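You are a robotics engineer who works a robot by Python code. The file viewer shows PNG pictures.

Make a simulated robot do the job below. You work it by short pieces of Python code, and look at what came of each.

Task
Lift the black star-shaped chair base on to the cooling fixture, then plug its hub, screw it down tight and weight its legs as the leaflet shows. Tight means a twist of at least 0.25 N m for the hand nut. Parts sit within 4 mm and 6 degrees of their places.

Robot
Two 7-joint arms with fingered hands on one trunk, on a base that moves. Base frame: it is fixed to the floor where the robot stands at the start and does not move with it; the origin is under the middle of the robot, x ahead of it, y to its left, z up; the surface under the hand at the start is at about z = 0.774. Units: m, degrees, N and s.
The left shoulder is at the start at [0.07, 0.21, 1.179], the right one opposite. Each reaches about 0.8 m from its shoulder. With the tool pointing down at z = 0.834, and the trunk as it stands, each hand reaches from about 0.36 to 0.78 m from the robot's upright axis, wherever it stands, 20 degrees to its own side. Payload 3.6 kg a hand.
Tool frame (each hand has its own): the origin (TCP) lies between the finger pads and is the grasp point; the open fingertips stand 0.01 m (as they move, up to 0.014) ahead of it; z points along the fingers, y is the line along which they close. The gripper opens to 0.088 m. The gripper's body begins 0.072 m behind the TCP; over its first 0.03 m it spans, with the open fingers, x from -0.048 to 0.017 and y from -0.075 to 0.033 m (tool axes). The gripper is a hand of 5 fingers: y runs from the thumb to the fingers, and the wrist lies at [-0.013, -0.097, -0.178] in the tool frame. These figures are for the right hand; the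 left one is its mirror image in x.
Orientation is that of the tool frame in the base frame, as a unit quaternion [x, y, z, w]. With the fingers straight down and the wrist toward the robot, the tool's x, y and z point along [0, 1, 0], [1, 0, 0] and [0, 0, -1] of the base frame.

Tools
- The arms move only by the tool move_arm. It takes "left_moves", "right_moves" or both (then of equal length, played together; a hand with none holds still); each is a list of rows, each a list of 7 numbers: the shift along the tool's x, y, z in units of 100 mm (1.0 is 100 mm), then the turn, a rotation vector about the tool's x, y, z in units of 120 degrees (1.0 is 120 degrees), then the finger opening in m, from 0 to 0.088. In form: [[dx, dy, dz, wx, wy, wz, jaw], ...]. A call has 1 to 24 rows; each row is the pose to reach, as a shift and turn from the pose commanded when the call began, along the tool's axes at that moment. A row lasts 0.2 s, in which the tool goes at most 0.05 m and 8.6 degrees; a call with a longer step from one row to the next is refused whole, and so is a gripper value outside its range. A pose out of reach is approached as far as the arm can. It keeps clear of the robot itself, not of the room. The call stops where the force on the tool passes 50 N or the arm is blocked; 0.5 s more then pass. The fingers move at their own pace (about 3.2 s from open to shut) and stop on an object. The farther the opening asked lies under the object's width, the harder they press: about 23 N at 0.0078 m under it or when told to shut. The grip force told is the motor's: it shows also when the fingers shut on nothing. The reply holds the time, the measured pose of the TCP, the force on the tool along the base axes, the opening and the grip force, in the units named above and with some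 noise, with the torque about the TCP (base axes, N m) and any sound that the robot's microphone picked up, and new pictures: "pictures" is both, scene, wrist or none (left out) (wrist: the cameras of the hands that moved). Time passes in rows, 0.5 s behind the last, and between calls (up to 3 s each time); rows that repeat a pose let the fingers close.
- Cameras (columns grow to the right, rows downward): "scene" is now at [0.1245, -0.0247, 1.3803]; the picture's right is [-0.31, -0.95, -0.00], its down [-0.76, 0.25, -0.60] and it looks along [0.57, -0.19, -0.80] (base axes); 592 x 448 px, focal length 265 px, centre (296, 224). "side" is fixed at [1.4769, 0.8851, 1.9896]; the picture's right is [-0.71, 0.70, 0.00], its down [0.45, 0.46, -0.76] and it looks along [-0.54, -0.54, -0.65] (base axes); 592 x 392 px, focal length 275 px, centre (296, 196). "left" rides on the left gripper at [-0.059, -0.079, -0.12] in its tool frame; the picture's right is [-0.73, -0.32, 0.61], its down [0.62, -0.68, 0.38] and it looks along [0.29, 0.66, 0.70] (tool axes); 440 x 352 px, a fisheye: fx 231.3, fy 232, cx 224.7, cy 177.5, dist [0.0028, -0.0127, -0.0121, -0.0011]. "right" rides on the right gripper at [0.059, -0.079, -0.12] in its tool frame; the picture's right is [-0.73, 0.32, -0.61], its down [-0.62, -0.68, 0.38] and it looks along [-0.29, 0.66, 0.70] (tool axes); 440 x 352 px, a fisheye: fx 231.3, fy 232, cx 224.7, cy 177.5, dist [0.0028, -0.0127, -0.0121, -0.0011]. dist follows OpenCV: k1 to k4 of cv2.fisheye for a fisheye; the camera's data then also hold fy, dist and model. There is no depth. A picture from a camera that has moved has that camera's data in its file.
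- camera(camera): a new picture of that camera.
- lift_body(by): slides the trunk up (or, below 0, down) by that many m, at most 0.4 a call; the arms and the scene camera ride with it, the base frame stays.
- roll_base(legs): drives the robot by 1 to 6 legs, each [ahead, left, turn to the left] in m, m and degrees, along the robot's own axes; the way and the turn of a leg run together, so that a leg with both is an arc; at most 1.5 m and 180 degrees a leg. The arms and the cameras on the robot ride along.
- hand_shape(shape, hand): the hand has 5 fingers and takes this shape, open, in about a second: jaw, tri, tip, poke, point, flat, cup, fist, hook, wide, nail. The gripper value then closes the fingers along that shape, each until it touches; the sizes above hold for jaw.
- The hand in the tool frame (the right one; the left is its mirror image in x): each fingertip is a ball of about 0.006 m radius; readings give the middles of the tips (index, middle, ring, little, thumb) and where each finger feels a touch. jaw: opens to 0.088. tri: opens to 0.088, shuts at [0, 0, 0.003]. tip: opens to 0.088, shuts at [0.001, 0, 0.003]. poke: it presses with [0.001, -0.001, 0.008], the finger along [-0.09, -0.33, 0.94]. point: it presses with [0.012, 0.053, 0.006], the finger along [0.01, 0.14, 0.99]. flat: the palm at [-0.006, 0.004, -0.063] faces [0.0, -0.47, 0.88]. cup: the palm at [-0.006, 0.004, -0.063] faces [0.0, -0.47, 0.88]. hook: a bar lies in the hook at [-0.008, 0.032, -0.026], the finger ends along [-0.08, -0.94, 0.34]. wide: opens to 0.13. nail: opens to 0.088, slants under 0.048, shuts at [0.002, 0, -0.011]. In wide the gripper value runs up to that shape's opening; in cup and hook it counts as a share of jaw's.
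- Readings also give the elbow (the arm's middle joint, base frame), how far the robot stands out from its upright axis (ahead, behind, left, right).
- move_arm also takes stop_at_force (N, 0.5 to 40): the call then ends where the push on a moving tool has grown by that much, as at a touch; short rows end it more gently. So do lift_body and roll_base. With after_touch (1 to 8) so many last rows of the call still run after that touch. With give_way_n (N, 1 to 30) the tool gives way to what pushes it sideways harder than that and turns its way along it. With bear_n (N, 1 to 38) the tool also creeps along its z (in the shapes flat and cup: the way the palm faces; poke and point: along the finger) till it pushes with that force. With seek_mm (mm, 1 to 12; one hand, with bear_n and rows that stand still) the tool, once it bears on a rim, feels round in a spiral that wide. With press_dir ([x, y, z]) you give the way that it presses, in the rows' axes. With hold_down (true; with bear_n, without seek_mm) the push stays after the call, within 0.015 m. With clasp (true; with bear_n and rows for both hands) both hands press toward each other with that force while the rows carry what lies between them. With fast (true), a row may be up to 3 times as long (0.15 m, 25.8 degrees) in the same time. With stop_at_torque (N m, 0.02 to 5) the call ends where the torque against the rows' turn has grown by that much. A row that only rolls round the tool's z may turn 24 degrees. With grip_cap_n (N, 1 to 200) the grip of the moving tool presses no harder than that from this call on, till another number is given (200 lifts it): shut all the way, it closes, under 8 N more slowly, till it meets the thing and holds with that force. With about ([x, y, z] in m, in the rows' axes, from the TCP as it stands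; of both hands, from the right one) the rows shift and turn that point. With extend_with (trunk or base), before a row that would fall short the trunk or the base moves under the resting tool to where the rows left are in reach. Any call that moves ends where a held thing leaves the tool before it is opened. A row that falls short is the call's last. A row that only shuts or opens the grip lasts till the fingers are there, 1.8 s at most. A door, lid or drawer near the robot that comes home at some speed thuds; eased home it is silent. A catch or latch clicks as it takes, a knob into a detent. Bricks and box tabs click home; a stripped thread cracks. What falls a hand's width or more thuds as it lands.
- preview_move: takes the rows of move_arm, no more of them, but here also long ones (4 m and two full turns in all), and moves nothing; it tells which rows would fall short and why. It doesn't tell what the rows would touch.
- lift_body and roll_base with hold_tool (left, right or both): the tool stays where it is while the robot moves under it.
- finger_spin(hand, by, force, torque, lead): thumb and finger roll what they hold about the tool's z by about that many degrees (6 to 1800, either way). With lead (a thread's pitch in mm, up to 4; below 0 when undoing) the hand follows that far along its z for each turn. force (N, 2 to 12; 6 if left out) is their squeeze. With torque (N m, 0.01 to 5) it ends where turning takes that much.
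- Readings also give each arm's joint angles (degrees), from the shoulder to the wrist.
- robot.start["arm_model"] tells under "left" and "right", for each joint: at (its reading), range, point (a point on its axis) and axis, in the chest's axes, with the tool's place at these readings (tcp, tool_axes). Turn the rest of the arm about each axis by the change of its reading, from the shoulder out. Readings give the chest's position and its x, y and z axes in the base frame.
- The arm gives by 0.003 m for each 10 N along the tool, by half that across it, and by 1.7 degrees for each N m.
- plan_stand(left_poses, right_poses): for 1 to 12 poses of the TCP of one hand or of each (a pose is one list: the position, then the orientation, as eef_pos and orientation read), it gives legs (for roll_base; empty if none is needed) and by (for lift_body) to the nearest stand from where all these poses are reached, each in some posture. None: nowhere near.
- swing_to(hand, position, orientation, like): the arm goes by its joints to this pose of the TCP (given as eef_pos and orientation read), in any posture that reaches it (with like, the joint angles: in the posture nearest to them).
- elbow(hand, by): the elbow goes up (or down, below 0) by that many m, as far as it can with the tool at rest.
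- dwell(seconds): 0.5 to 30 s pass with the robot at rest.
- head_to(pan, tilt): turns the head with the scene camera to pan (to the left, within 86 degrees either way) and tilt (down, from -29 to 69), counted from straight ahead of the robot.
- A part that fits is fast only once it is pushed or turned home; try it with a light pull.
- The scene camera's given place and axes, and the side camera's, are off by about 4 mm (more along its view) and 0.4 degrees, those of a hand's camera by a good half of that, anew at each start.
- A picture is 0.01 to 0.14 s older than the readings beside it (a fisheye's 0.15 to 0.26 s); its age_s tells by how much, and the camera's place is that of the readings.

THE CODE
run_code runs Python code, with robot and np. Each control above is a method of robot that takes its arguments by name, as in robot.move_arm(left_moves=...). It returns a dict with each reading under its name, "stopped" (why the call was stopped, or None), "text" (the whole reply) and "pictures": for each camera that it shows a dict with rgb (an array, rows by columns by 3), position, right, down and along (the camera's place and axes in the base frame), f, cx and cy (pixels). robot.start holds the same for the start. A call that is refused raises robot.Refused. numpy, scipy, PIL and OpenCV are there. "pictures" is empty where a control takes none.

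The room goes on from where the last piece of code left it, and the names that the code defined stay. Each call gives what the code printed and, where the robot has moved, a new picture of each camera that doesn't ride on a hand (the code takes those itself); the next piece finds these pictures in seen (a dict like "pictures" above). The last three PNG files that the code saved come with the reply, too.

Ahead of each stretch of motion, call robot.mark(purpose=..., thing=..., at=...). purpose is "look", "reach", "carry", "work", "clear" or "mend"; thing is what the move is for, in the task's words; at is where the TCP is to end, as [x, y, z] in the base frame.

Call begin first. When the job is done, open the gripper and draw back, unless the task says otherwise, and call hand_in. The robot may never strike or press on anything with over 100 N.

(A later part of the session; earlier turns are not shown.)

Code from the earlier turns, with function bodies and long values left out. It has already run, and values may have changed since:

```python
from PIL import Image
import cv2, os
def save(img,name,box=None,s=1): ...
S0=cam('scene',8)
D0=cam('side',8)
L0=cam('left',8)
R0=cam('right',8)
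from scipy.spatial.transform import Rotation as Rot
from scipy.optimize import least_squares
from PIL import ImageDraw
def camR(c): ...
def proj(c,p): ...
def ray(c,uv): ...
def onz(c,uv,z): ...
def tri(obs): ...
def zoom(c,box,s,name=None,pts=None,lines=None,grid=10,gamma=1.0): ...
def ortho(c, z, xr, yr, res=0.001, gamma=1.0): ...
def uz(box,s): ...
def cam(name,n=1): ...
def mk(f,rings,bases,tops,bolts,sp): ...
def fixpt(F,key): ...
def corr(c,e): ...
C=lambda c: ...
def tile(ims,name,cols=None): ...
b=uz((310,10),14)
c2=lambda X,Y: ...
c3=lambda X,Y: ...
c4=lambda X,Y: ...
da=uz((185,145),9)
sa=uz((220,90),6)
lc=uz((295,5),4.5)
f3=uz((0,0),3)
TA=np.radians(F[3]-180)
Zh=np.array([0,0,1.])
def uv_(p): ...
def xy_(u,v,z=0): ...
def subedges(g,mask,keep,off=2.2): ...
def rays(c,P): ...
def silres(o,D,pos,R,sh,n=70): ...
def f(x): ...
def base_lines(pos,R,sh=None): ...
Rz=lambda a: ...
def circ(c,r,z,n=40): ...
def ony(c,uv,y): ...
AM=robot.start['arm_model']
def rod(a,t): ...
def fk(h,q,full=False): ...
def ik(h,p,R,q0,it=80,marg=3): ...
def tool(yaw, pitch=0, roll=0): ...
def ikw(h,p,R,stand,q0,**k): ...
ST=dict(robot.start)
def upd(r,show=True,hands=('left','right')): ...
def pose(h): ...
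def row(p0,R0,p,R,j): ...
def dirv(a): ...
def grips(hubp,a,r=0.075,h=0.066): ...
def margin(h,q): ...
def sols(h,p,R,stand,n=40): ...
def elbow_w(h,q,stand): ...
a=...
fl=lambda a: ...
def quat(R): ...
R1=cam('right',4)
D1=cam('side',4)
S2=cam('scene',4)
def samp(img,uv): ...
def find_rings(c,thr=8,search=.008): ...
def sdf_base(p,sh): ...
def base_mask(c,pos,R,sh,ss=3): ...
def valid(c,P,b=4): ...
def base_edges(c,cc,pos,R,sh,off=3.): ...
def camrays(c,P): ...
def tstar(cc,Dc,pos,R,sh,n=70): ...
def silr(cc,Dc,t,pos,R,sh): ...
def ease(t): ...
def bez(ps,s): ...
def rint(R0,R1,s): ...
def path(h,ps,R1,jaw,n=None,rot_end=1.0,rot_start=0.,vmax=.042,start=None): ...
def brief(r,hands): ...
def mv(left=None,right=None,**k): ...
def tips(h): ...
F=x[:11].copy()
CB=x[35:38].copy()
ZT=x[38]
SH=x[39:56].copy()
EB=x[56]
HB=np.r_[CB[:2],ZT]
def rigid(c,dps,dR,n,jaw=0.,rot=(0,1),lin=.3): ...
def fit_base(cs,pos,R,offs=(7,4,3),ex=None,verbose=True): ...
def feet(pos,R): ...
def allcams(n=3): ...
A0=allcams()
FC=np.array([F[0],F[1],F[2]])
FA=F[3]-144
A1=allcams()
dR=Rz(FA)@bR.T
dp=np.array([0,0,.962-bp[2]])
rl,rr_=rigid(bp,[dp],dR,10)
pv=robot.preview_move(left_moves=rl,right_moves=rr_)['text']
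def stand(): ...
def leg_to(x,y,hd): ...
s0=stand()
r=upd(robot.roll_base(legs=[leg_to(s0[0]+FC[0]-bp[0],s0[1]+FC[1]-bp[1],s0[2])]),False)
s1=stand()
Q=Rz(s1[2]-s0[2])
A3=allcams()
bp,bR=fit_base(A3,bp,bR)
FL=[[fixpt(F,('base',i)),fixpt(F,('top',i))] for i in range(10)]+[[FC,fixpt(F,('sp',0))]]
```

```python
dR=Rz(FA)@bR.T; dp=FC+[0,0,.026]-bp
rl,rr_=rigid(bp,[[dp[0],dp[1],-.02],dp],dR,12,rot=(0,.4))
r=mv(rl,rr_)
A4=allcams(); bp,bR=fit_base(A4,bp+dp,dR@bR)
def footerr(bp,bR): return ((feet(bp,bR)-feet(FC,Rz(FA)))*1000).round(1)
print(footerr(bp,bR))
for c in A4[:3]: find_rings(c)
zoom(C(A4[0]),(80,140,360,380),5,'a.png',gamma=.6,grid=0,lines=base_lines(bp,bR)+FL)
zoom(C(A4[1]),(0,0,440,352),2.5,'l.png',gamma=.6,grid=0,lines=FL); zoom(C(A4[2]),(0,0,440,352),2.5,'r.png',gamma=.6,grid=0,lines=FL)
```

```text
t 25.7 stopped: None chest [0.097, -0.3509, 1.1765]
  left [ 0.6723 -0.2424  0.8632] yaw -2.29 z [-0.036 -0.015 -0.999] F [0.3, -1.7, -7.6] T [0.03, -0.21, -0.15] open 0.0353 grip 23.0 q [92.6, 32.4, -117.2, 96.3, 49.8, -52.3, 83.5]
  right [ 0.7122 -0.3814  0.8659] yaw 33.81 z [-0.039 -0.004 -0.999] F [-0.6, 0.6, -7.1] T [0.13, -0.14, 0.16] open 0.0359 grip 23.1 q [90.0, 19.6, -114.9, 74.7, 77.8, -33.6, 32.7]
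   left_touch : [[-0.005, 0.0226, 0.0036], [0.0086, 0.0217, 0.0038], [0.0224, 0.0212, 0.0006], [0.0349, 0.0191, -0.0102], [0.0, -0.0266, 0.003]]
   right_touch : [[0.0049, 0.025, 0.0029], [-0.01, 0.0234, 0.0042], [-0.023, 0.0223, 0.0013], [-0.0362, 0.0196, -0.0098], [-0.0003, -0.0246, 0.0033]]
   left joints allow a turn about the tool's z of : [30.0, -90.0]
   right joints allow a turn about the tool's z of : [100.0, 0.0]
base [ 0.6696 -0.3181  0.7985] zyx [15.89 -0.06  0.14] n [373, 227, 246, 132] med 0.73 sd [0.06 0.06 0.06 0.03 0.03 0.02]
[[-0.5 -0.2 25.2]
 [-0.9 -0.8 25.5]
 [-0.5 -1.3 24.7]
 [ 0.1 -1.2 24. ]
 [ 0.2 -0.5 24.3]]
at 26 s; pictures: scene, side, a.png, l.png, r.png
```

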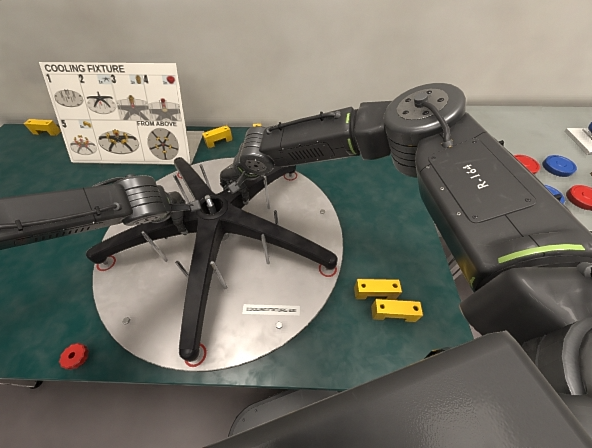

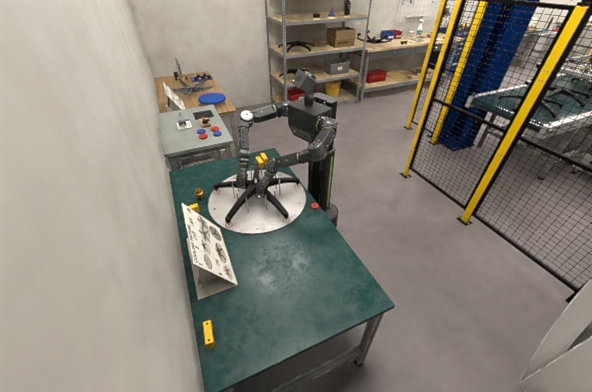

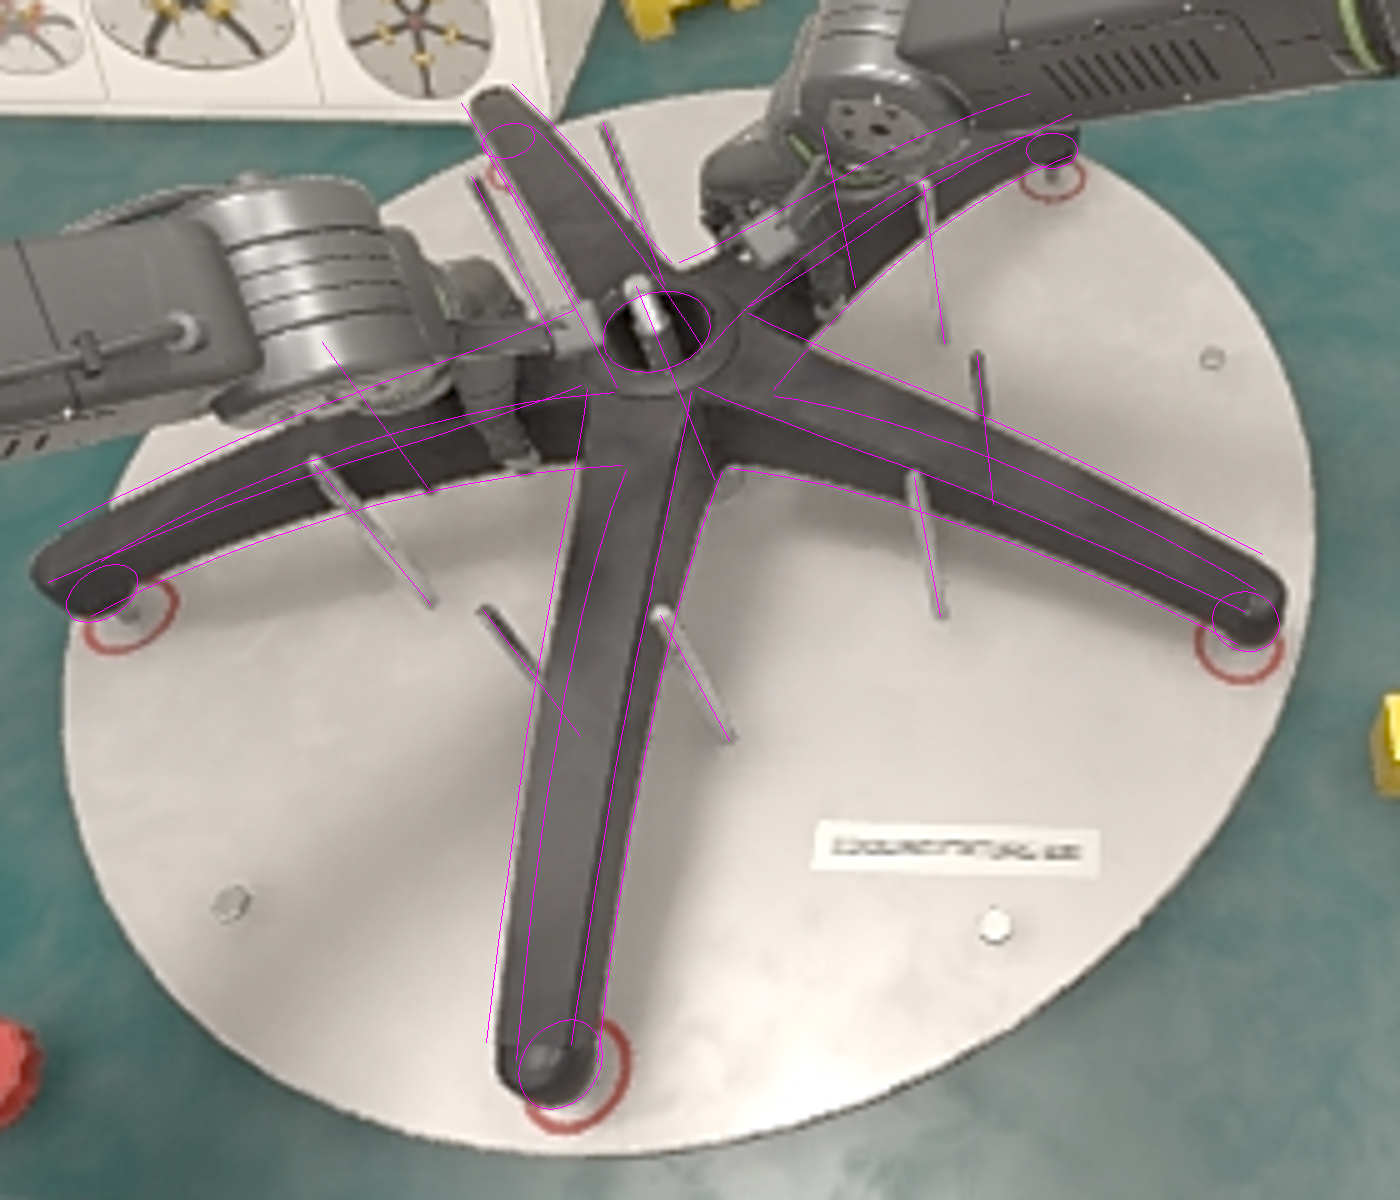

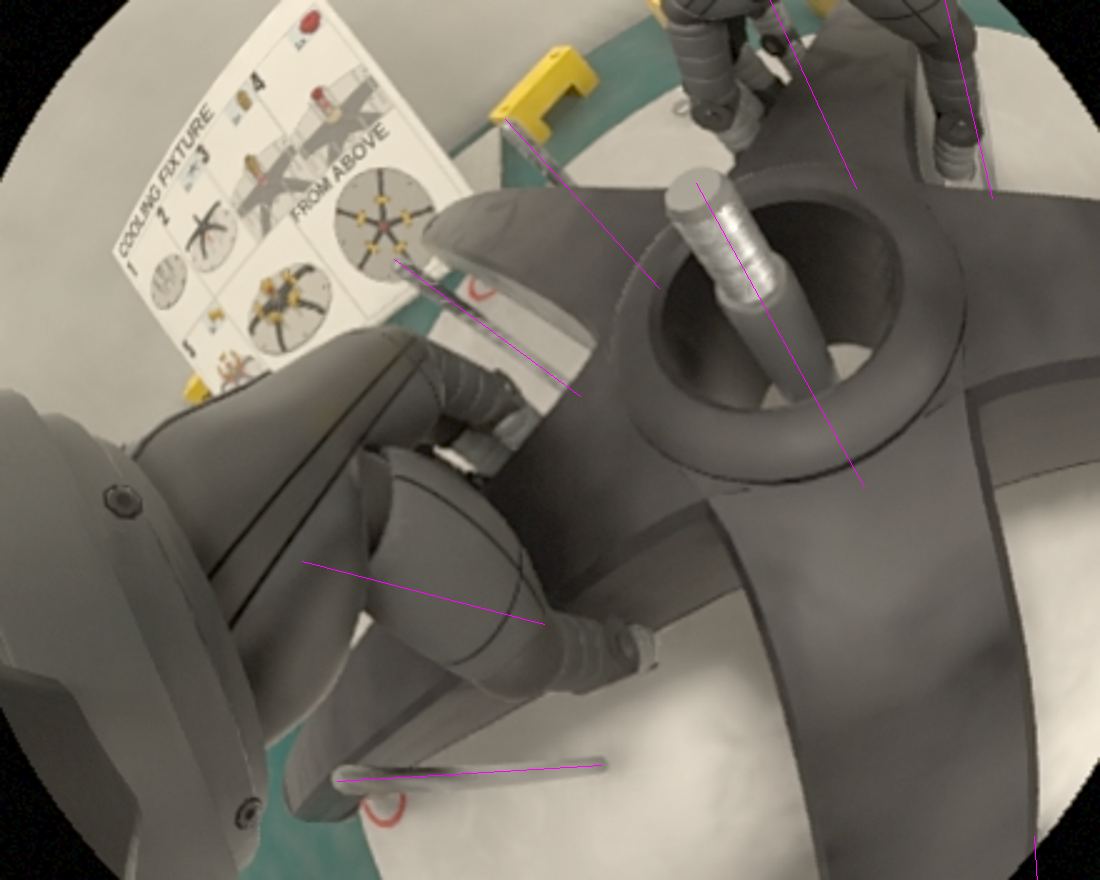

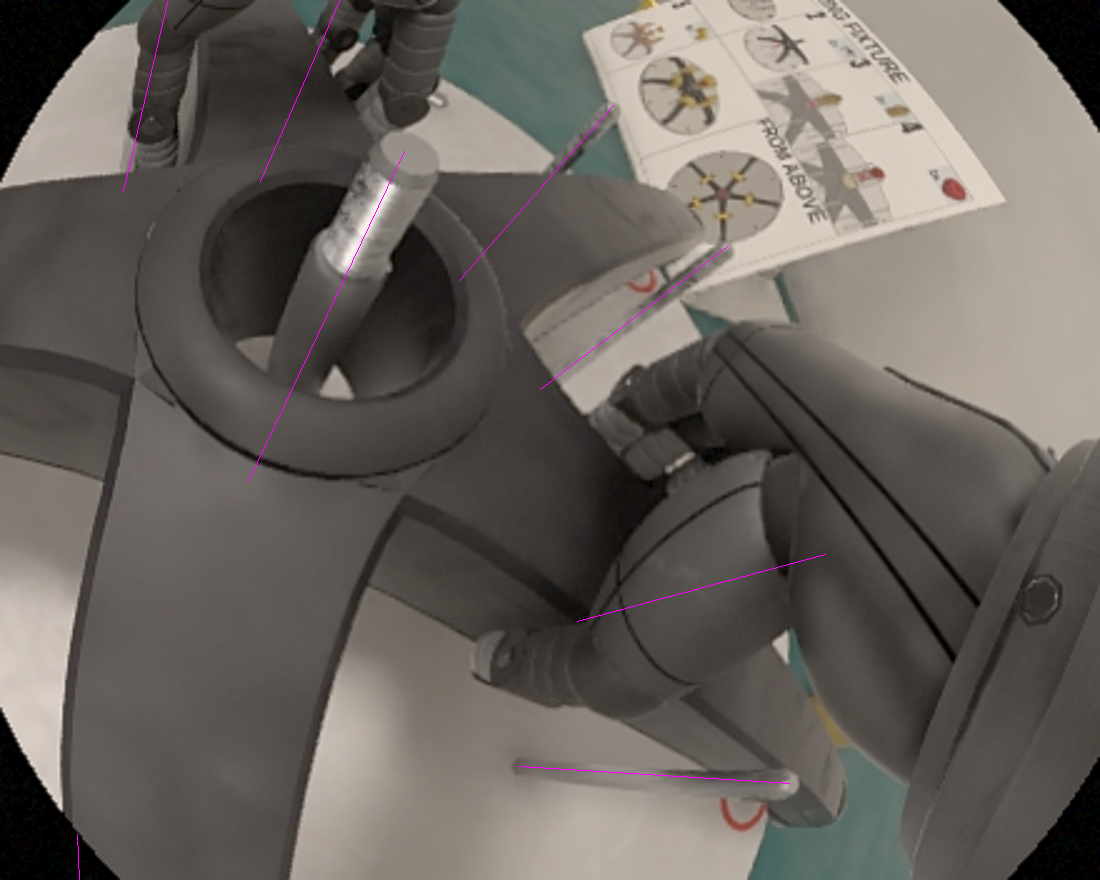

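```python
f25=uz((0,0),2.5)
print('spindle top',tri([(C(A4[1]),f25(694,191)),(C(A4[2]),f25(406,156))]),fixpt(F,('sp',0)))
print('shoulder',tri([(C(A4[1]),f25(750,279)),(C(A4[2]),f25(353,250))]))
dR=Rz(FA)@bR.T; dp=FC+[0,0,-.003]-bp
r=mv(*rigid(bp,[[dp[0],dp[1],-.003],dp],dR,7,rot=(0,.35),lin=.7),stop_at_force=8)
A5=allcams(); z_=pose('right')[0][2]-.0674
bp,bR=fit_base(A5,np.r_[FC[:2],z_],Rz(FA)); print(footerr(bp,bR))
zoom(C(A5[0]),(80,140,360,380),5,'a.png',gamma=.6,grid=0)
zoom(C(A5[1]),(0,0,440,352),2.5,'l.png',gamma=.6,grid=0,lines=FL); zoom(C(A5[2]),(0,0,440,352),2.5,'r.png',gamma=.6,grid=0,lines=FL)
```

```text
spindle top (array([ 0.6712, -0.3166,  0.9294]), array([-0.2, -0.2, -0.2,  0.2])) [ 0.6699 -0.3173  0.9311]
shoulder (array([ 0.6712, -0.3164,  0.9045]), array([-0.6, -0.4, -0.5,  0.4]))
t 27.5 stopped: None chest [0.095, -0.3507, 1.1775]
  left [ 0.6732 -0.24    0.8405] yaw -2.28 z [-0.034 -0.011 -0.999] F [1.4, 1.3, -4.1] T [0.0, -0.18, -0.19] open 0.0357 grip 23.3 q [89.0, 31.3, -117.3, 93.4, 46.8, -50.6, 84.4]
  right [ 0.7134 -0.3797  0.842 ] yaw 33.65 z [-0.034 -0.004 -0.999] F [1.4, -1.0, -3.5] T [0.08, -0.12, 0.18] open 0.0359 grip 22.9 q [86.7, 18.2, -114.9, 71.4, 76.4, -31.7, 32.0]
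   left_touch : [[-0.005, 0.0238, 0.0035], [0.0092, 0.0225, 0.0041], [0.0221, 0.0205, -0.0003], [0.0359, 0.0187, -0.01], [-0.0006, -0.0264, 0.0025]]
   right_touch : [[0.0045, 0.0254, 0.0032], [-0.0084, 0.0228, 0.0038], [-0.0225, 0.0216, 0.0007], [-0.0362, 0.0213, -0.0105], [-0.0001, -0.0254, 0.0027]]
   left joints allow a turn about the tool's z of : [30.0, -90.0]
   right joints allow a turn about the tool's z of : [100.0, 0.0]
base [ 0.6713 -0.3172  0.7739] zyx [15.9  -0.31 -0.12] n [324, 168, 227, 131] med 0.69 sd [0.06 0.06 0.06 0.03 0.03 0.02]
[[ 1.2  0.7  1.4]
 [ 0.7  0.1 -0.5]
 [ 1.1 -0.5 -1.6]
 [ 1.9 -0.3 -0.4]
 [ 1.9  0.5  1.5]]
at 28 s; pictures: scene, side, a.png, l.png, r.png
```

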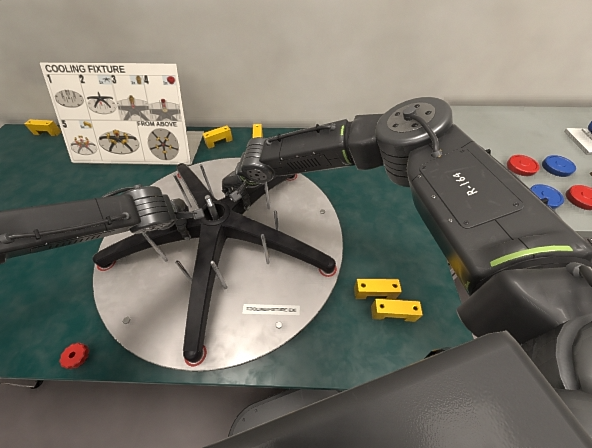

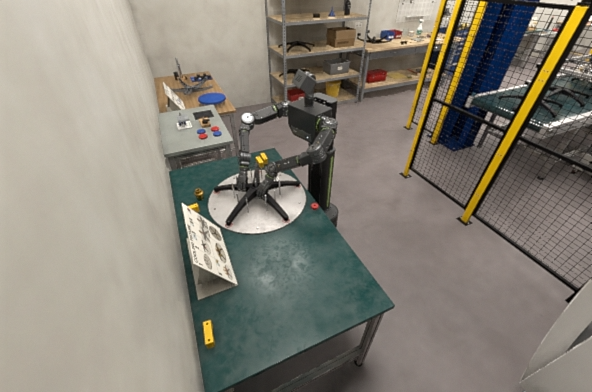

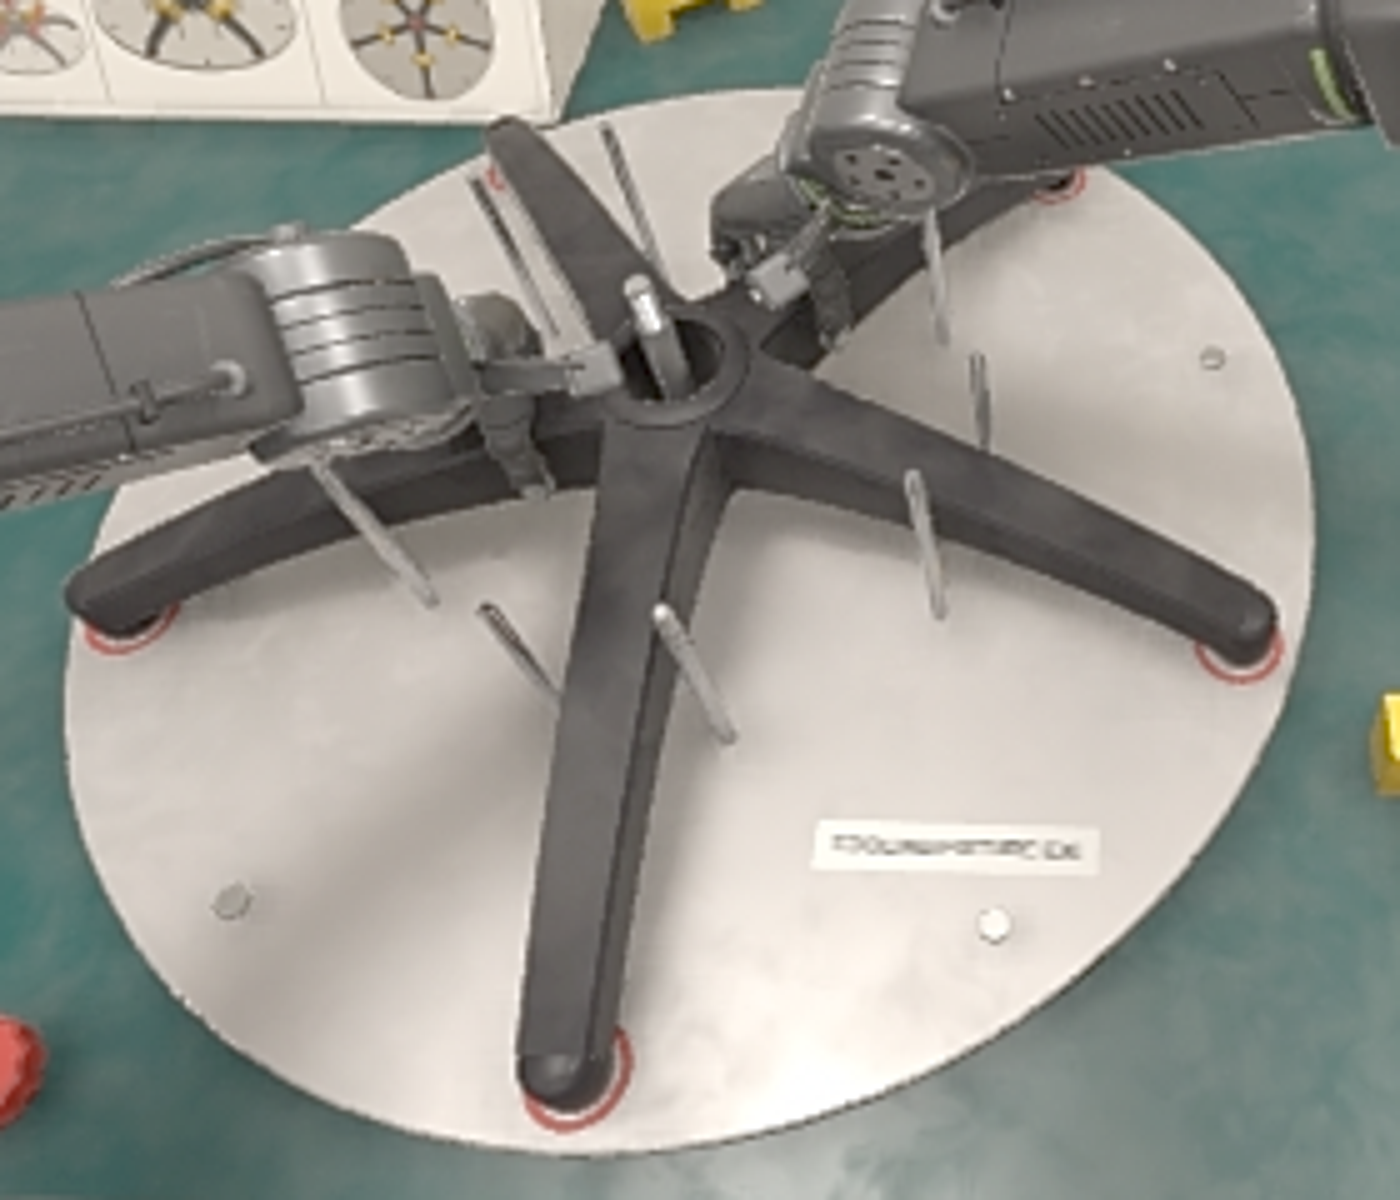

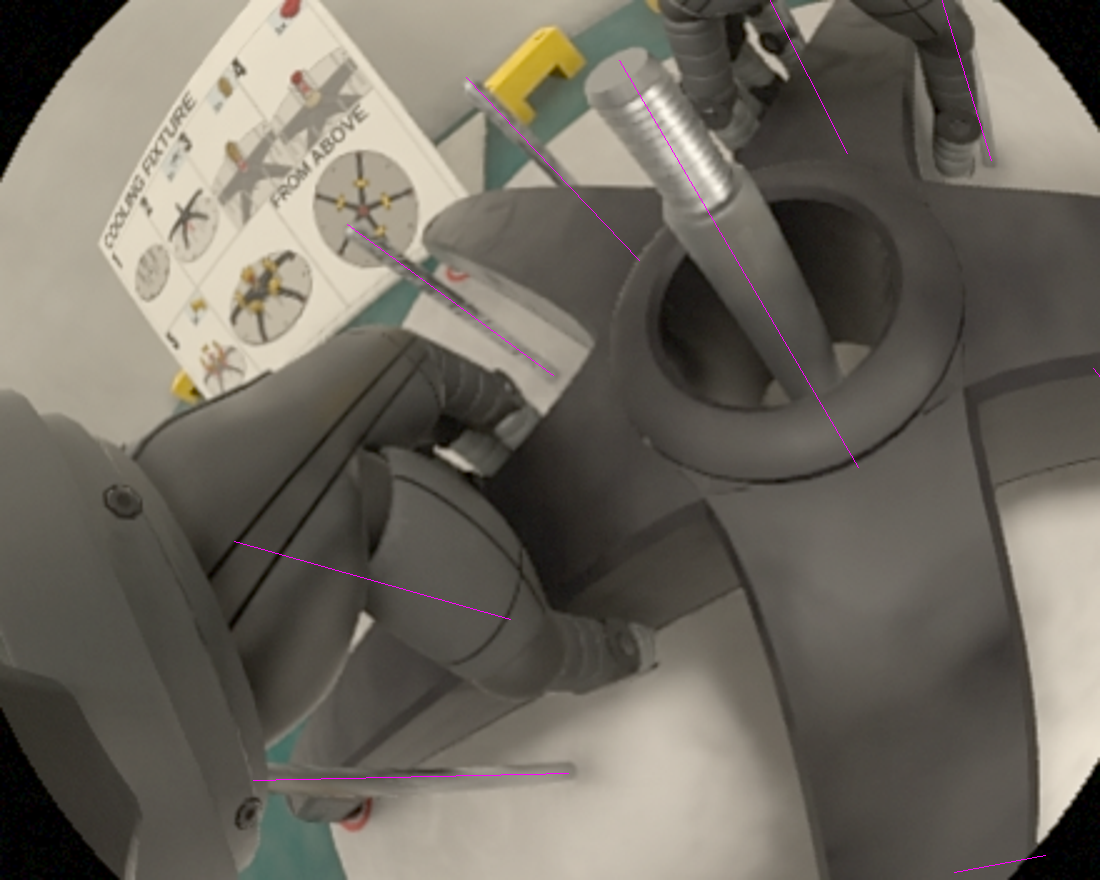

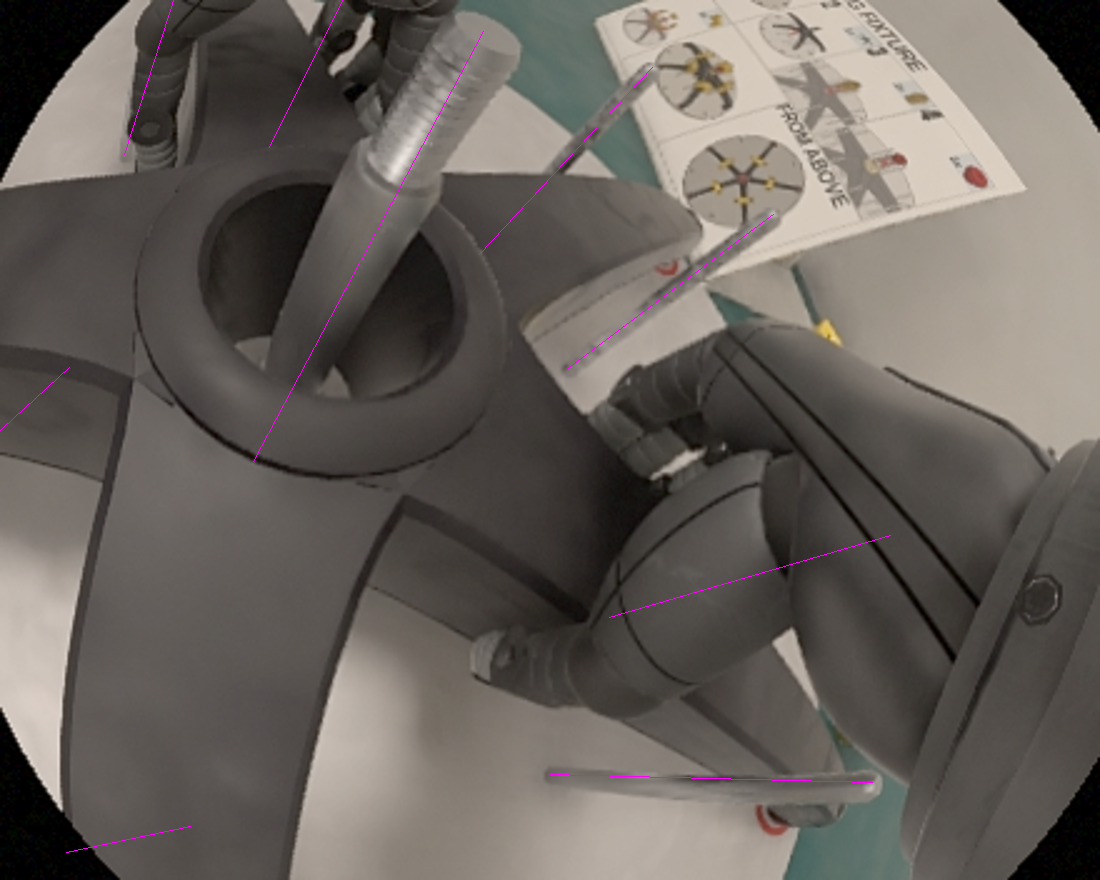

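```python
def vview(c,p,w=.05,z0=-.02,z1=.1,res=.0002,gamma=.7,grid=True):
    # image re-drawn on the vertical plane through p that faces the camera
    cc=C(c); n=np.array(p,float)-cc['position']; el=np.degrees(np.arctan2(-n[2],np.hypot(*n[:2]))); n[2]=0; n/=np.linalg.norm(n); t=np.cross(n,Zh)
    a=np.arange(-w,w,res); z=np.arange(z1,z0,-res); A_,Z_=np.meshgrid(a,z)
    uv=proj(cc,np.array(p)+A_[...,None]*t+Z_[...,None]*Zh).astype(np.float32)
    img=(255*(c['rgb']/255.)**gamma).astype(np.uint8)
    im=Image.fromarray(cv2.remap(img,uv[...,0],uv[...,1],cv2.INTER_CUBIC)); d_=ImageDraw.Draw(im)
    for zz in np.arange(np.ceil(z0*100)/100,z1,.01):
        Y=(z1-zz)/res; d_.text((2,Y-5),'%d'%round(zz*1000),fill=(0,255,255))
        for aa in np.arange(-np.floor(w*100)/100,w,.01):
            X=(aa+w)/res; d_.ellipse([X-1,Y-1,X+1,Y+1],fill=(255,0,255) if abs(aa)<1e-6 else (0,255,255))
    d_.text((40,2),'%s el %.0f'%(c['name'],el),fill=(255,255,0))
    return im
print(tri([(C(S0),a(1216,218)),(C(L0),b(1132,128)),(C(D0),da(118,405)),(C(R1),f3(857,826)),(C(S2),f25(1181,349)),(C(A3[0]),uz((0,60),3)(861,231))]))
print(tri([(C(S0),sa(93,1062)),(C(L0),lc(340,1241)),(C(D0),da(1166,543)),(C(S2),f25(932,908)),(C(A3[0]),uz((0,60),3)(217,885))]))
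PL=tri([(C(S0),a(1216,218)),(C(L0),b(1132,128)),(C(R1),f3(857,826)),(C(S2),f25(1181,349)),(C(A3[0]),uz((0,60),3)(861,231))])[0]
NU=tri([(C(S0),sa(93,1062)),(C(L0),lc(340,1241)),(C(D0),da(1166,543)),(C(S2),f25(932,908)),(C(A3[0]),uz((0,60),3)(217,885))])[0]
tile([vview(c,np.r_[PL[:2],ZT],z1=.11) for c in (S0,S2,A3[0],R1,L0,D0)],'a.png',3)
tile([vview(c,np.r_[NU[:2],ZT],z0=-.04,z1=.08) for c in (S0,S2,A3[0],R0,D1,D0)],'b.png',3)
tile([zoom(A5[1],(70,0,160,110),8,grid=0),zoom(A5[2],(300,0,400,110),8,grid=0)],'c.png')
```

```text
Traceback (most recent call last):
  File "code27", line 15, in <module>
    print(tri([(C(S0),a(1216,218)),(C(L0),b(1132,128)),(C(D0),da(118,405)),(C(R1),f3(857,826)),(C(S2),f25(1181,349)),(C(A3[0]),uz((0,60),3)(861,231))]))
                      ~^^^^^^^^^^
TypeError: 'float' object is not callable
at 28 s; pictures: none, as the robot has not moved
```

```python
ua=uz((283,90),14); ub=uz((310,10),14)
PL,e_=tri([(C(S0),ua(1216,218)),(C(L0),ub(1132,128)),(C(R1),f3(857,826)),(C(S2),f25(1181,349)),(C(A3[0]),uz((0,60),3)(861,231))]); print(PL,e_)
NU,e_=tri([(C(S0),sa(93,1062)),(C(L0),lc(340,1241)),(C(D0),da(1166,543)),(C(S2),f25(932,908)),(C(A3[0]),uz((0,60),3)(217,885))]); print(NU,e_)
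tile([vview(c,np.r_[PL[:2],ZT],z1=.11) for c in (S0,S2,A3[0],R1,L0,D0)],'a.png',3)
tile([vview(c,np.r_[NU[:2],ZT],z0=-.04,z1=.08) for c in (S0,S2,A3[0],R0,D1,D0)],'b.png',3)
tile([zoom(A5[1],(225,10,325,120),7,grid=0),zoom(A5[2],(120,0,220,110),7,grid=0)],'c.png')
```

```text
[ 0.9515 -0.5906  0.8381] [-0.2  0.2 -0.2 -0.6  0.5  0.5 -0.5  0.2  0.   0.3]
[0.4658 0.0208 0.7883] [-0.1  0.1 -0.2 -0.4  0.   0.   0.2 -0.1 -0.1  0.4]
at 28 s; pictures: a.png, b.png, c.png
```

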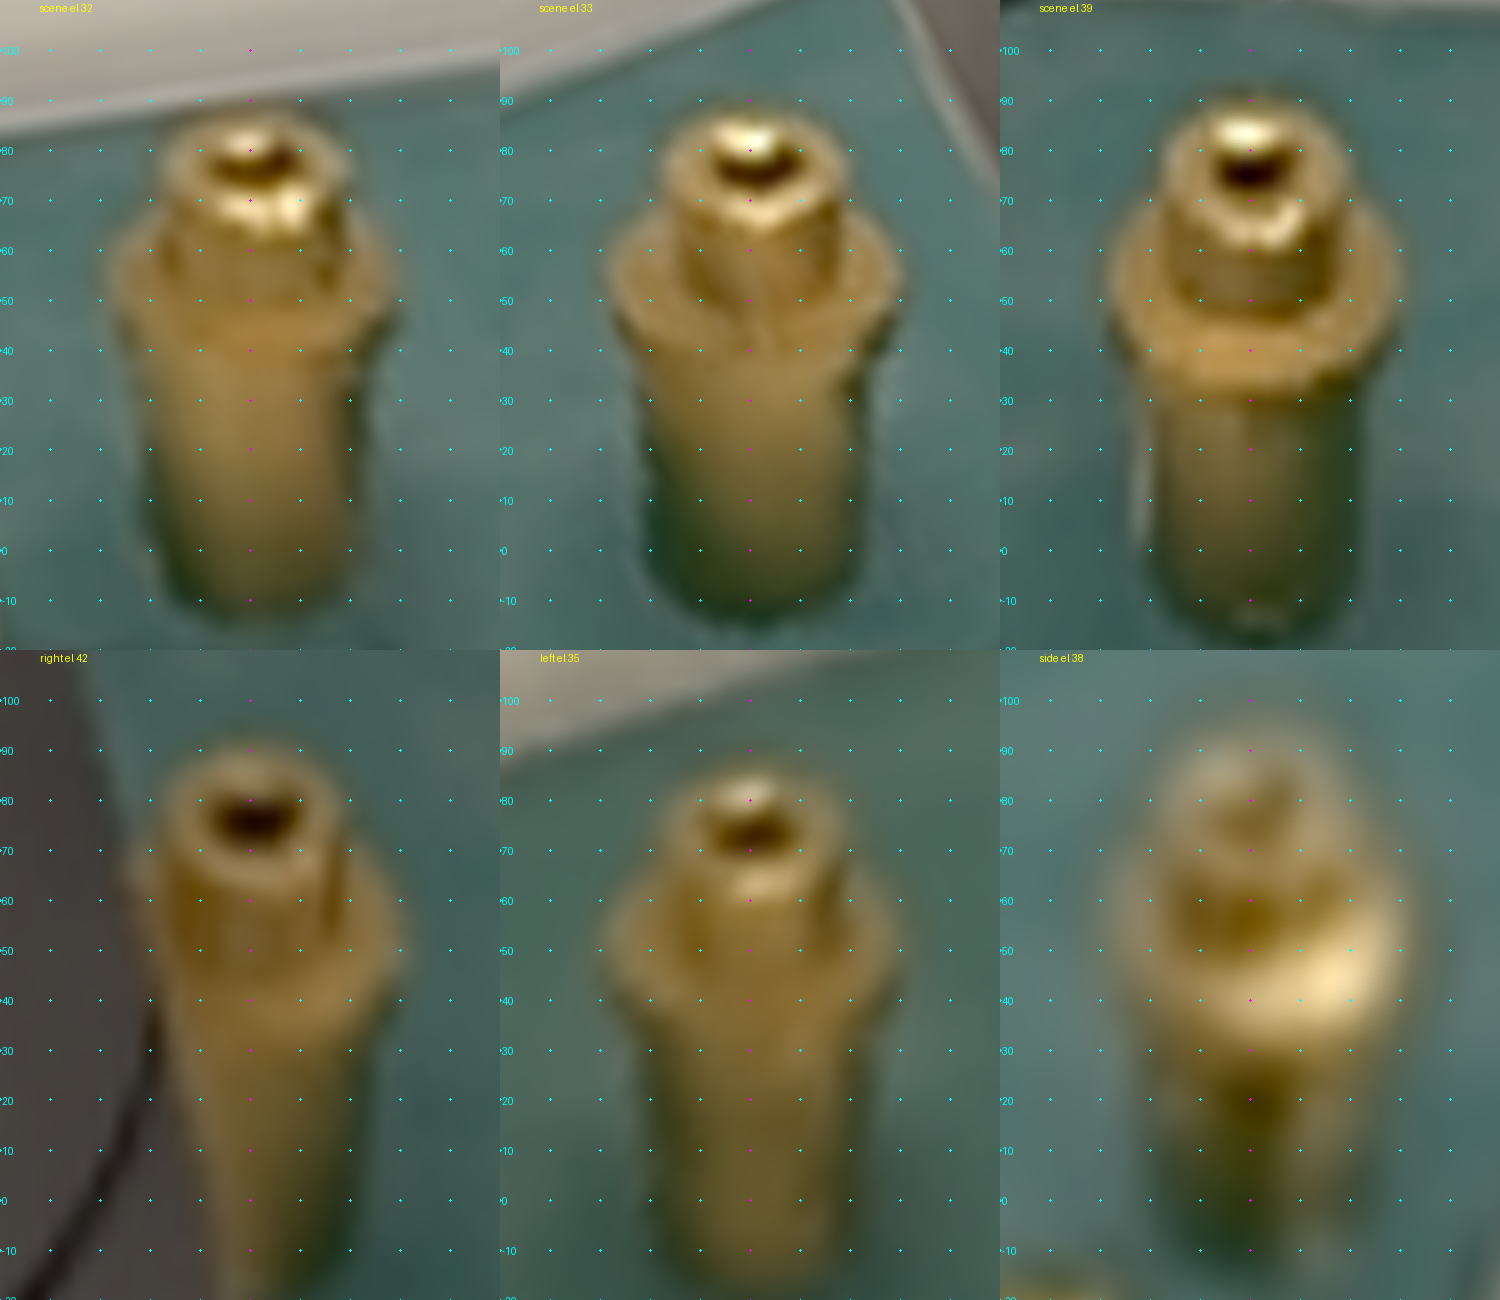

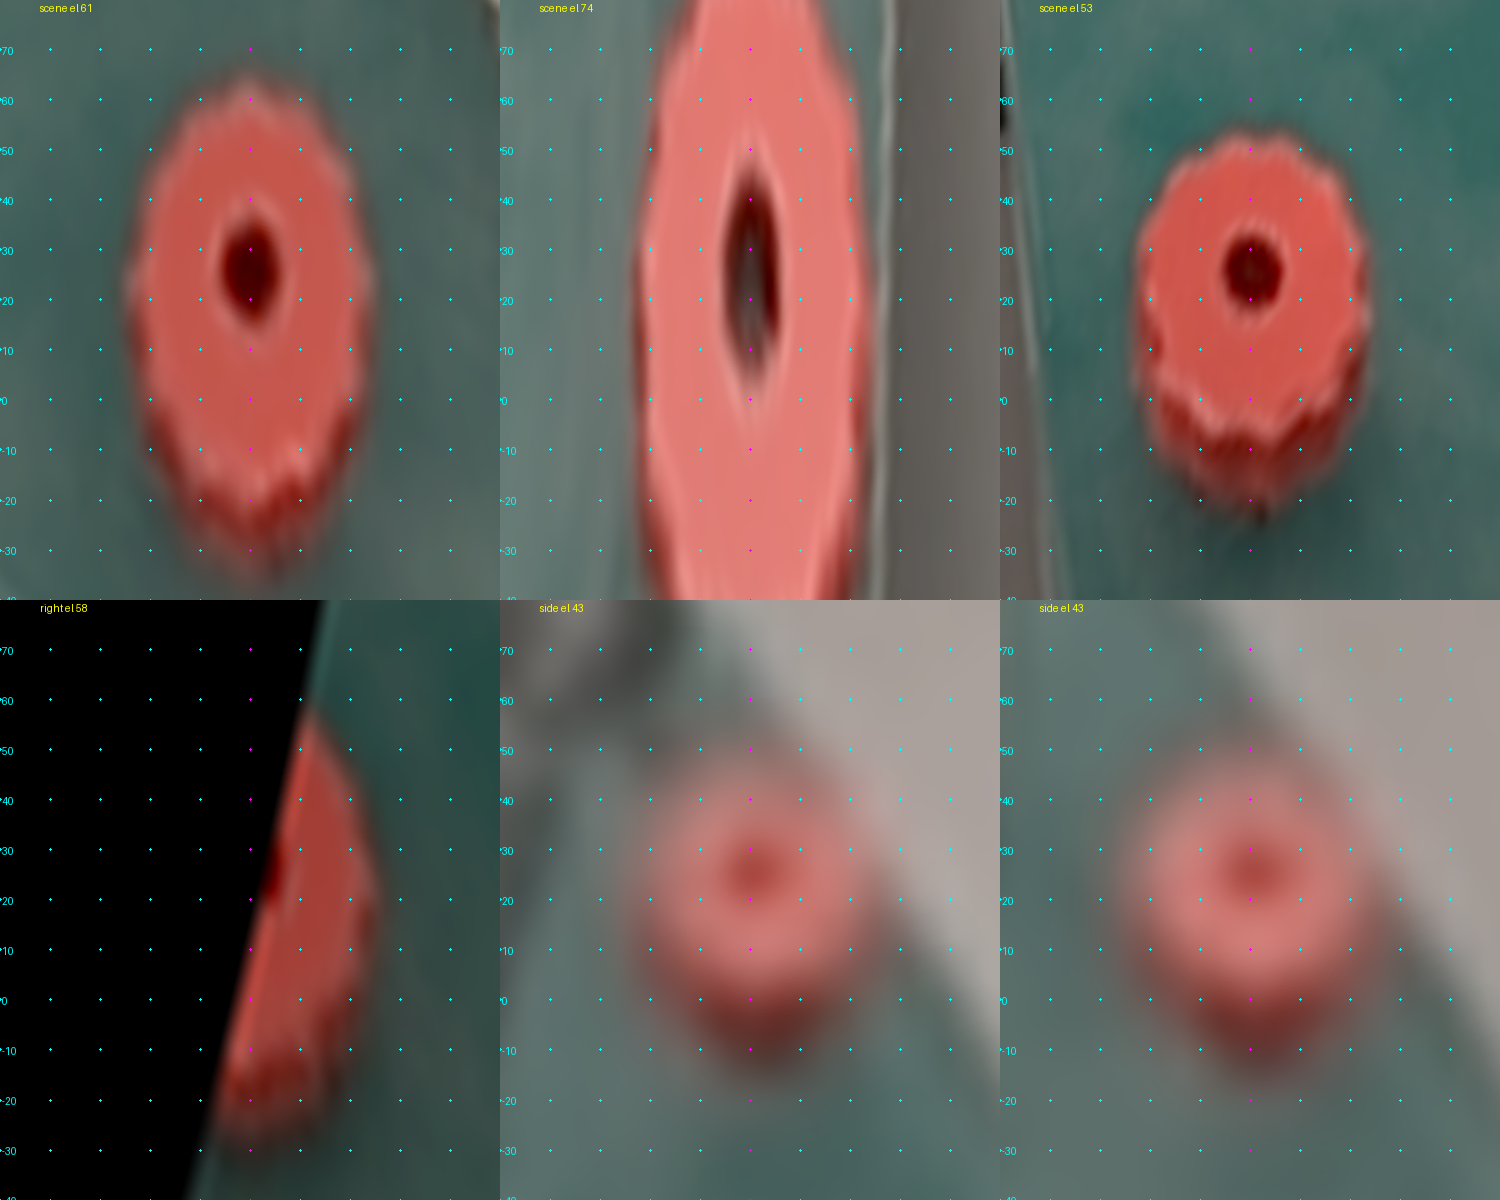

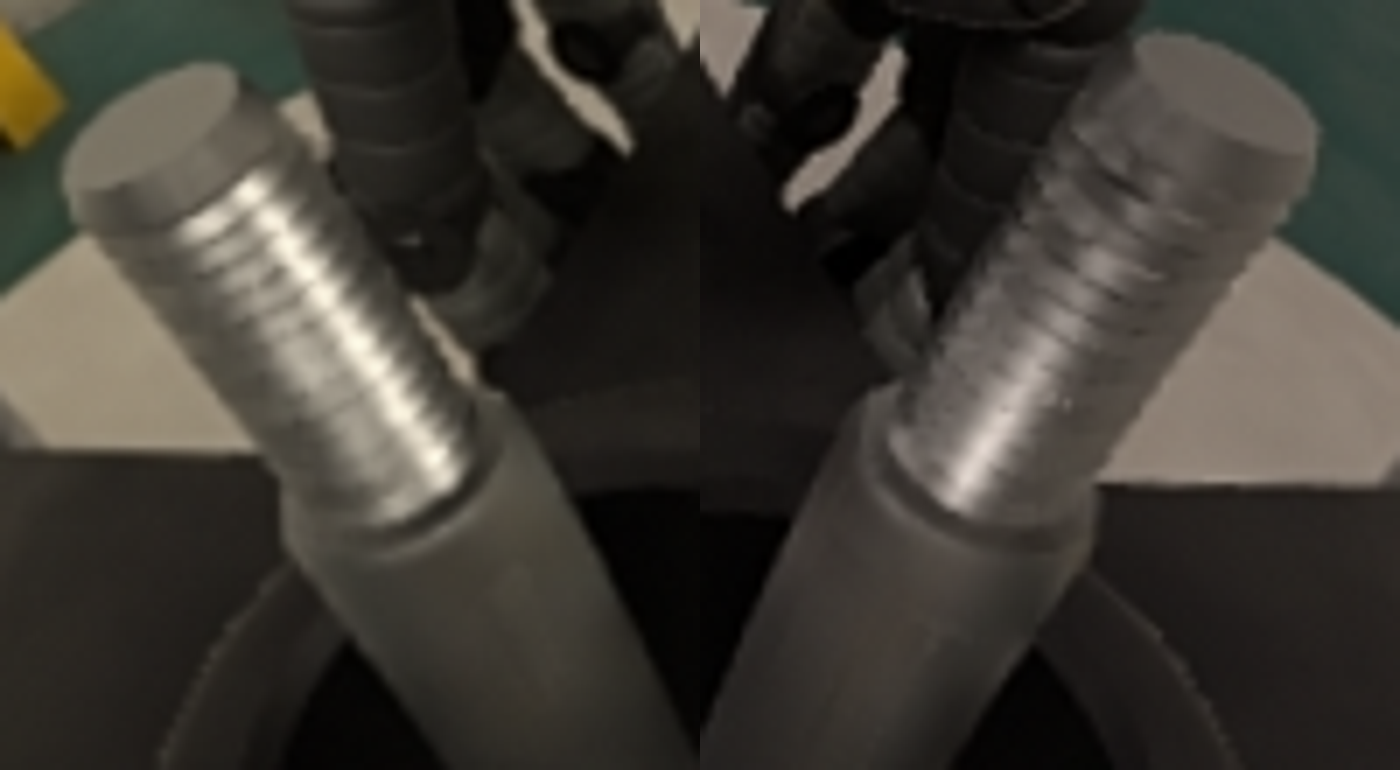

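```python
def ikm(h,p,R,st,q0=None,it=45):
    Rb=Rz(st[2]); p=Rb.T@(np.array(p)-[st[0],st[1],st[3]]); R=Rb.T@R
    m=AM[h]['range']; mid=m.mean(1); hr=(m[:,1]-m[:,0])/2
    q=np.array([90,28,-108,88,60,-45,60.]) if q0 is None else np.array(q0,float)
    for i in range(it):
        pp,RR,ps,ax=fk(h,q,True); e=np.r_[p-pp,.3*Rot.from_matrix(R@RR.T).as_rotvec()]
        J=np.r_[np.cross(ax,pp-ps).T,.3*ax.T]; Ji=J.T@np.linalg.inv(J@J.T+1e-4*np.eye(6))
        g=np.exp(-(q-m[:,0])/12)-np.exp(-(m[:,1]-q)/12); N=np.linalg.svd(J)[2][-1]
        dq=np.degrees(Ji@e)+(N*np.clip((N@g)/(np.abs(g).sum()+1e-9)*30,-8,8) if i<it-4 else 0)
        dq*=min(1,20/max(np.abs(dq).max(),1e-9)); q=q+dq; q[3]=max(q[3],15)
    er=np.linalg.norm(e); mg=margin(h,q); mg[3]=min(mg[3],q[3]-22)
    return q,(mg.min() if er<1e-3 else -er*1000-10)
TD=np.degrees(TA)
SP=np.array([.6712,-.3166,.9294])
def kpos(k): return np.r_[SP[:2],0]+.15*dirv(F[3]+72*k)
W={1:np.array([.3935,-.637,0]),2:np.array([.336,-.652,0]),3:np.array([1.1045,-.37,0]),4:np.array([1.061,-.512,0]),5:np.array([1.384,.255,0])}
print('plug stands')
for st in [(.25,-.37,0,1.178),(.25,-.34,-10,1.178),(.27,-.32,-20,1.178),(.28,-.30,-20,1.178),(.25,-.34,-10,1.1)]:
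    print(st,uv_(st[:2]),[(yw,round(ikm('right',np.r_[PL[:2],.832],tool(yw),st)[1]),round(ikm('right',np.r_[PL[:2],1.02],tool(yw),st)[1])) for yw in(-15,0,15)])
print('D stands')
for st in [(.09,-.354,0,1.178),(.05,-.25,-10,1.178),(.05,-.22,-20,1.178),(.1,-.22,-20,1.178),(.08,-.28,-10,1.178),(0,-.3,-10,1.178),(0.02,-.25,-20,1.178)]:
    o=[]
    for nm,h,p,yw in [('spR','right',np.r_[SP[:2],1.02],10),('spR2','right',np.r_[SP[:2],.895],10),('nut','left',np.r_[NU[:2],.785],0),('spL','left',np.r_[SP[:2],.95],-35),('W2','right',W[2]+.79*Zh,TD),('W1','right',W[1]+.79*Zh,TD),('W2up','right',W[2]+.9*Zh,TD),('k0','right',kpos(0)+.95*Zh,TD),('k1','right',kpos(1)+.95*Zh,TD+72),('k1lo','right',kpos(1)+.865*Zh,TD+72),('k2','right',kpos(2)+.865*Zh,TD-36)]:
        o.append('%s %d'%(nm,ikm(h,p,tool(yw),st)[1]))
    print(st,uv_(st[:2]),o)
```

```text
plug stands
(0.25, -0.37, 0, 1.178) [ 0.3626 -0.2606] [(-15, 30, 24), (0, 30, 29), (15, 25, 31)]
(0.25, -0.34, -10, 1.178) [ 0.3522 -0.2325] [(-15, -3, 23), (0, -17, 22), (15, -60, 15)]
(0.27, -0.32, -20, 1.178) [ 0.364  -0.2068] [(-15, -52, 6), (0, -68, 2), (15, -230, -81)]
(0.28, -0.3, -20, 1.178) [ 0.3665 -0.1846] [(-15, -48, 14), (0, -25, 12), (15, -219, -4)]
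(0.25, -0.34, -10, 1.1) [ 0.3522 -0.2325] [(-15, 18, 17), (0, 17, 16), (15, 8, 7)]
D stands
(0.09, -0.354, 0, 1.178) [ 0.2069 -0.301 ] ['spR 25', 'spR2 25', 'nut 23', 'spL 35', 'W2 0', 'W1 3', 'W2up -18', 'k0 9', 'k1 30', 'k1lo 35', 'k2 6']
(0.05, -0.25, -10, 1.178) [ 0.1334 -0.2173] ['spR 28', 'spR2 31', 'nut 16', 'spL 33', 'W2 15', 'W1 21', 'W2up 1', 'k0 15', 'k1 37', 'k1lo 41', 'k2 -232']
(0.05, -0.22, -20, 1.178) [ 0.123  -0.1891] ['spR 21', 'spR2 20', 'nut 11', 'spL 31', 'W2 23', 'W1 30', 'W2up 11', 'k0 14', 'k1 34', 'k1lo 38', 'k2 -371']
(0.1, -0.22, -20, 1.178) [ 0.1699 -0.1718] ['spR 28', 'spR2 28', 'nut 5', 'spL 28', 'W2 17', 'W1 22', 'W2up 4', 'k0 14', 'k1 37', 'k1lo 41', 'k2 -201']
(0.08, -0.28, -10, 1.178) [ 0.1719 -0.235 ] ['spR 27', 'spR2 29', 'nut 14', 'spL 32', 'W2 8', 'W1 14', 'W2up -5', 'k0 13', 'k1 38', 'k1lo 42', 'k2 -162']
(0, -0.3, -10, 1.178) [ 0.1038 -0.2815] ['spR 16', 'spR2 14', 'nut 28', 'spL 35', 'W2 16', 'W1 21', 'W2up 3', 'k0 11', 'k1 36', 'k1lo 40', 'k2 -353']
(0.02, -0.25, -20, 1.178) [ 0.1053 -0.2276] ['spR 10', 'spR2 7', 'nut 17', 'spL 33', 'W2 24', 'W1 27', 'W2up 12', 'k0 9', 'k1 33', 'k1lo 37', 'k2 -384']
at 28 s; pictures: none, as the robot has not moved
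```

```python
robot.mark(purpose='clear',thing='chair base',at=fl(pose('right')[0]+[0,0,.13]))
rows={h:[row(*pose(h),pose(h)[0]+[0,0,-.001],pose(h)[1],.064)]*3 for h in('left','right')}
r=mv(rows['left'],rows['right'])
A6=allcams(); bp,bR=fit_base(A6,bp,bR); print(footerr(bp,bR))
pl_,pr_=pose('left')[0],pose('right')[0]
tR=np.array([PL[0]-.16,PL[1],.955]); tL=np.array([.60,-.08,1.0])
rl=path('left',[pl_+[0,0,.1],pl_+[0,0,.16],pl_+[0,0.02,.17],tL],tool(0),.064,n=12,rot_start=.3)
rr_=path('right',[pr_+[0,0,.1],pr_+[0,0,.16],pr_+[0.01,-0.02,.17],tR],tool(0),.064,n=12,rot_start=.35)
print(robot.preview_move(left_moves=rl,right_moves=rr_)['text'].split('\n')[0])
def rows2p(h,rows): p0,R0=pose(h); return np.array([p0+R0@np.array(r[:3])/10 for r in rows])
print(rows2p('right',rr_))
```

```text
t 30.3 stopped: None chest [0.0944, -0.3521, 1.1771]
  left [ 0.6739 -0.241   0.8359] yaw -2.28 z [-0.034 -0.011 -0.999] F [0.3, 0.9, 0.8] T [0.01, 0.0, 0.0] open 0.0639 grip 0.0 q [88.5, 31.1, -117.2, 92.7, 46.7, -50.3, 84.2]
  right [ 0.712  -0.3801  0.8391] yaw 33.56 z [-0.04  -0.008 -0.999] F [0.1, -0.2, 0.0] T [-0.01, -0.01, 0.01] open 0.0621 grip 0.0 q [86.1, 17.7, -114.7, 70.3, 76.9, -32.0, 31.5]
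   left_mean force : [0.75, 0.15, 0.75]
   right_mean force : [0.17, 0.11, 0.3]
   left joints allow a turn about the tool's z of : [30.0, -90.0]
   right joints allow a turn about the tool's z of : [100.0, 0.0]
base [ 0.6698 -0.3174  0.776 ] zyx [15.78 -0.46 -0.35] n [327, 157, 193, 132] med 0.81 sd [0.07 0.07 0.07 0.04 0.04 0.02]
[[-0.2 -0.1  4.1]
 [-0.2 -0.1  0.5]
 [-0.1 -0.2 -0.6]
 [-0.1 -0.1  2.2]
 [-0.1 -0.1  5.1]]
every row is in reach
[[ 0.712  -0.3801  0.8521]
 [ 0.712  -0.3802  0.8731]
 [ 0.7122 -0.3806  0.9014]
 [ 0.7133 -0.3832  0.9354]
 [ 0.7184 -0.3956  0.9709]
 [ 0.7316 -0.4294  0.9864]
 [ 0.7459 -0.4672  0.9845]
 [ 0.7591 -0.5026  0.9779]
 [ 0.7707 -0.5339  0.9704]
 [ 0.7802 -0.5597  0.9636]
 [ 0.7872 -0.5788  0.9583]
 [ 0.7915 -0.5906  0.955 ]]
at 30 s; pictures: scene, side
```

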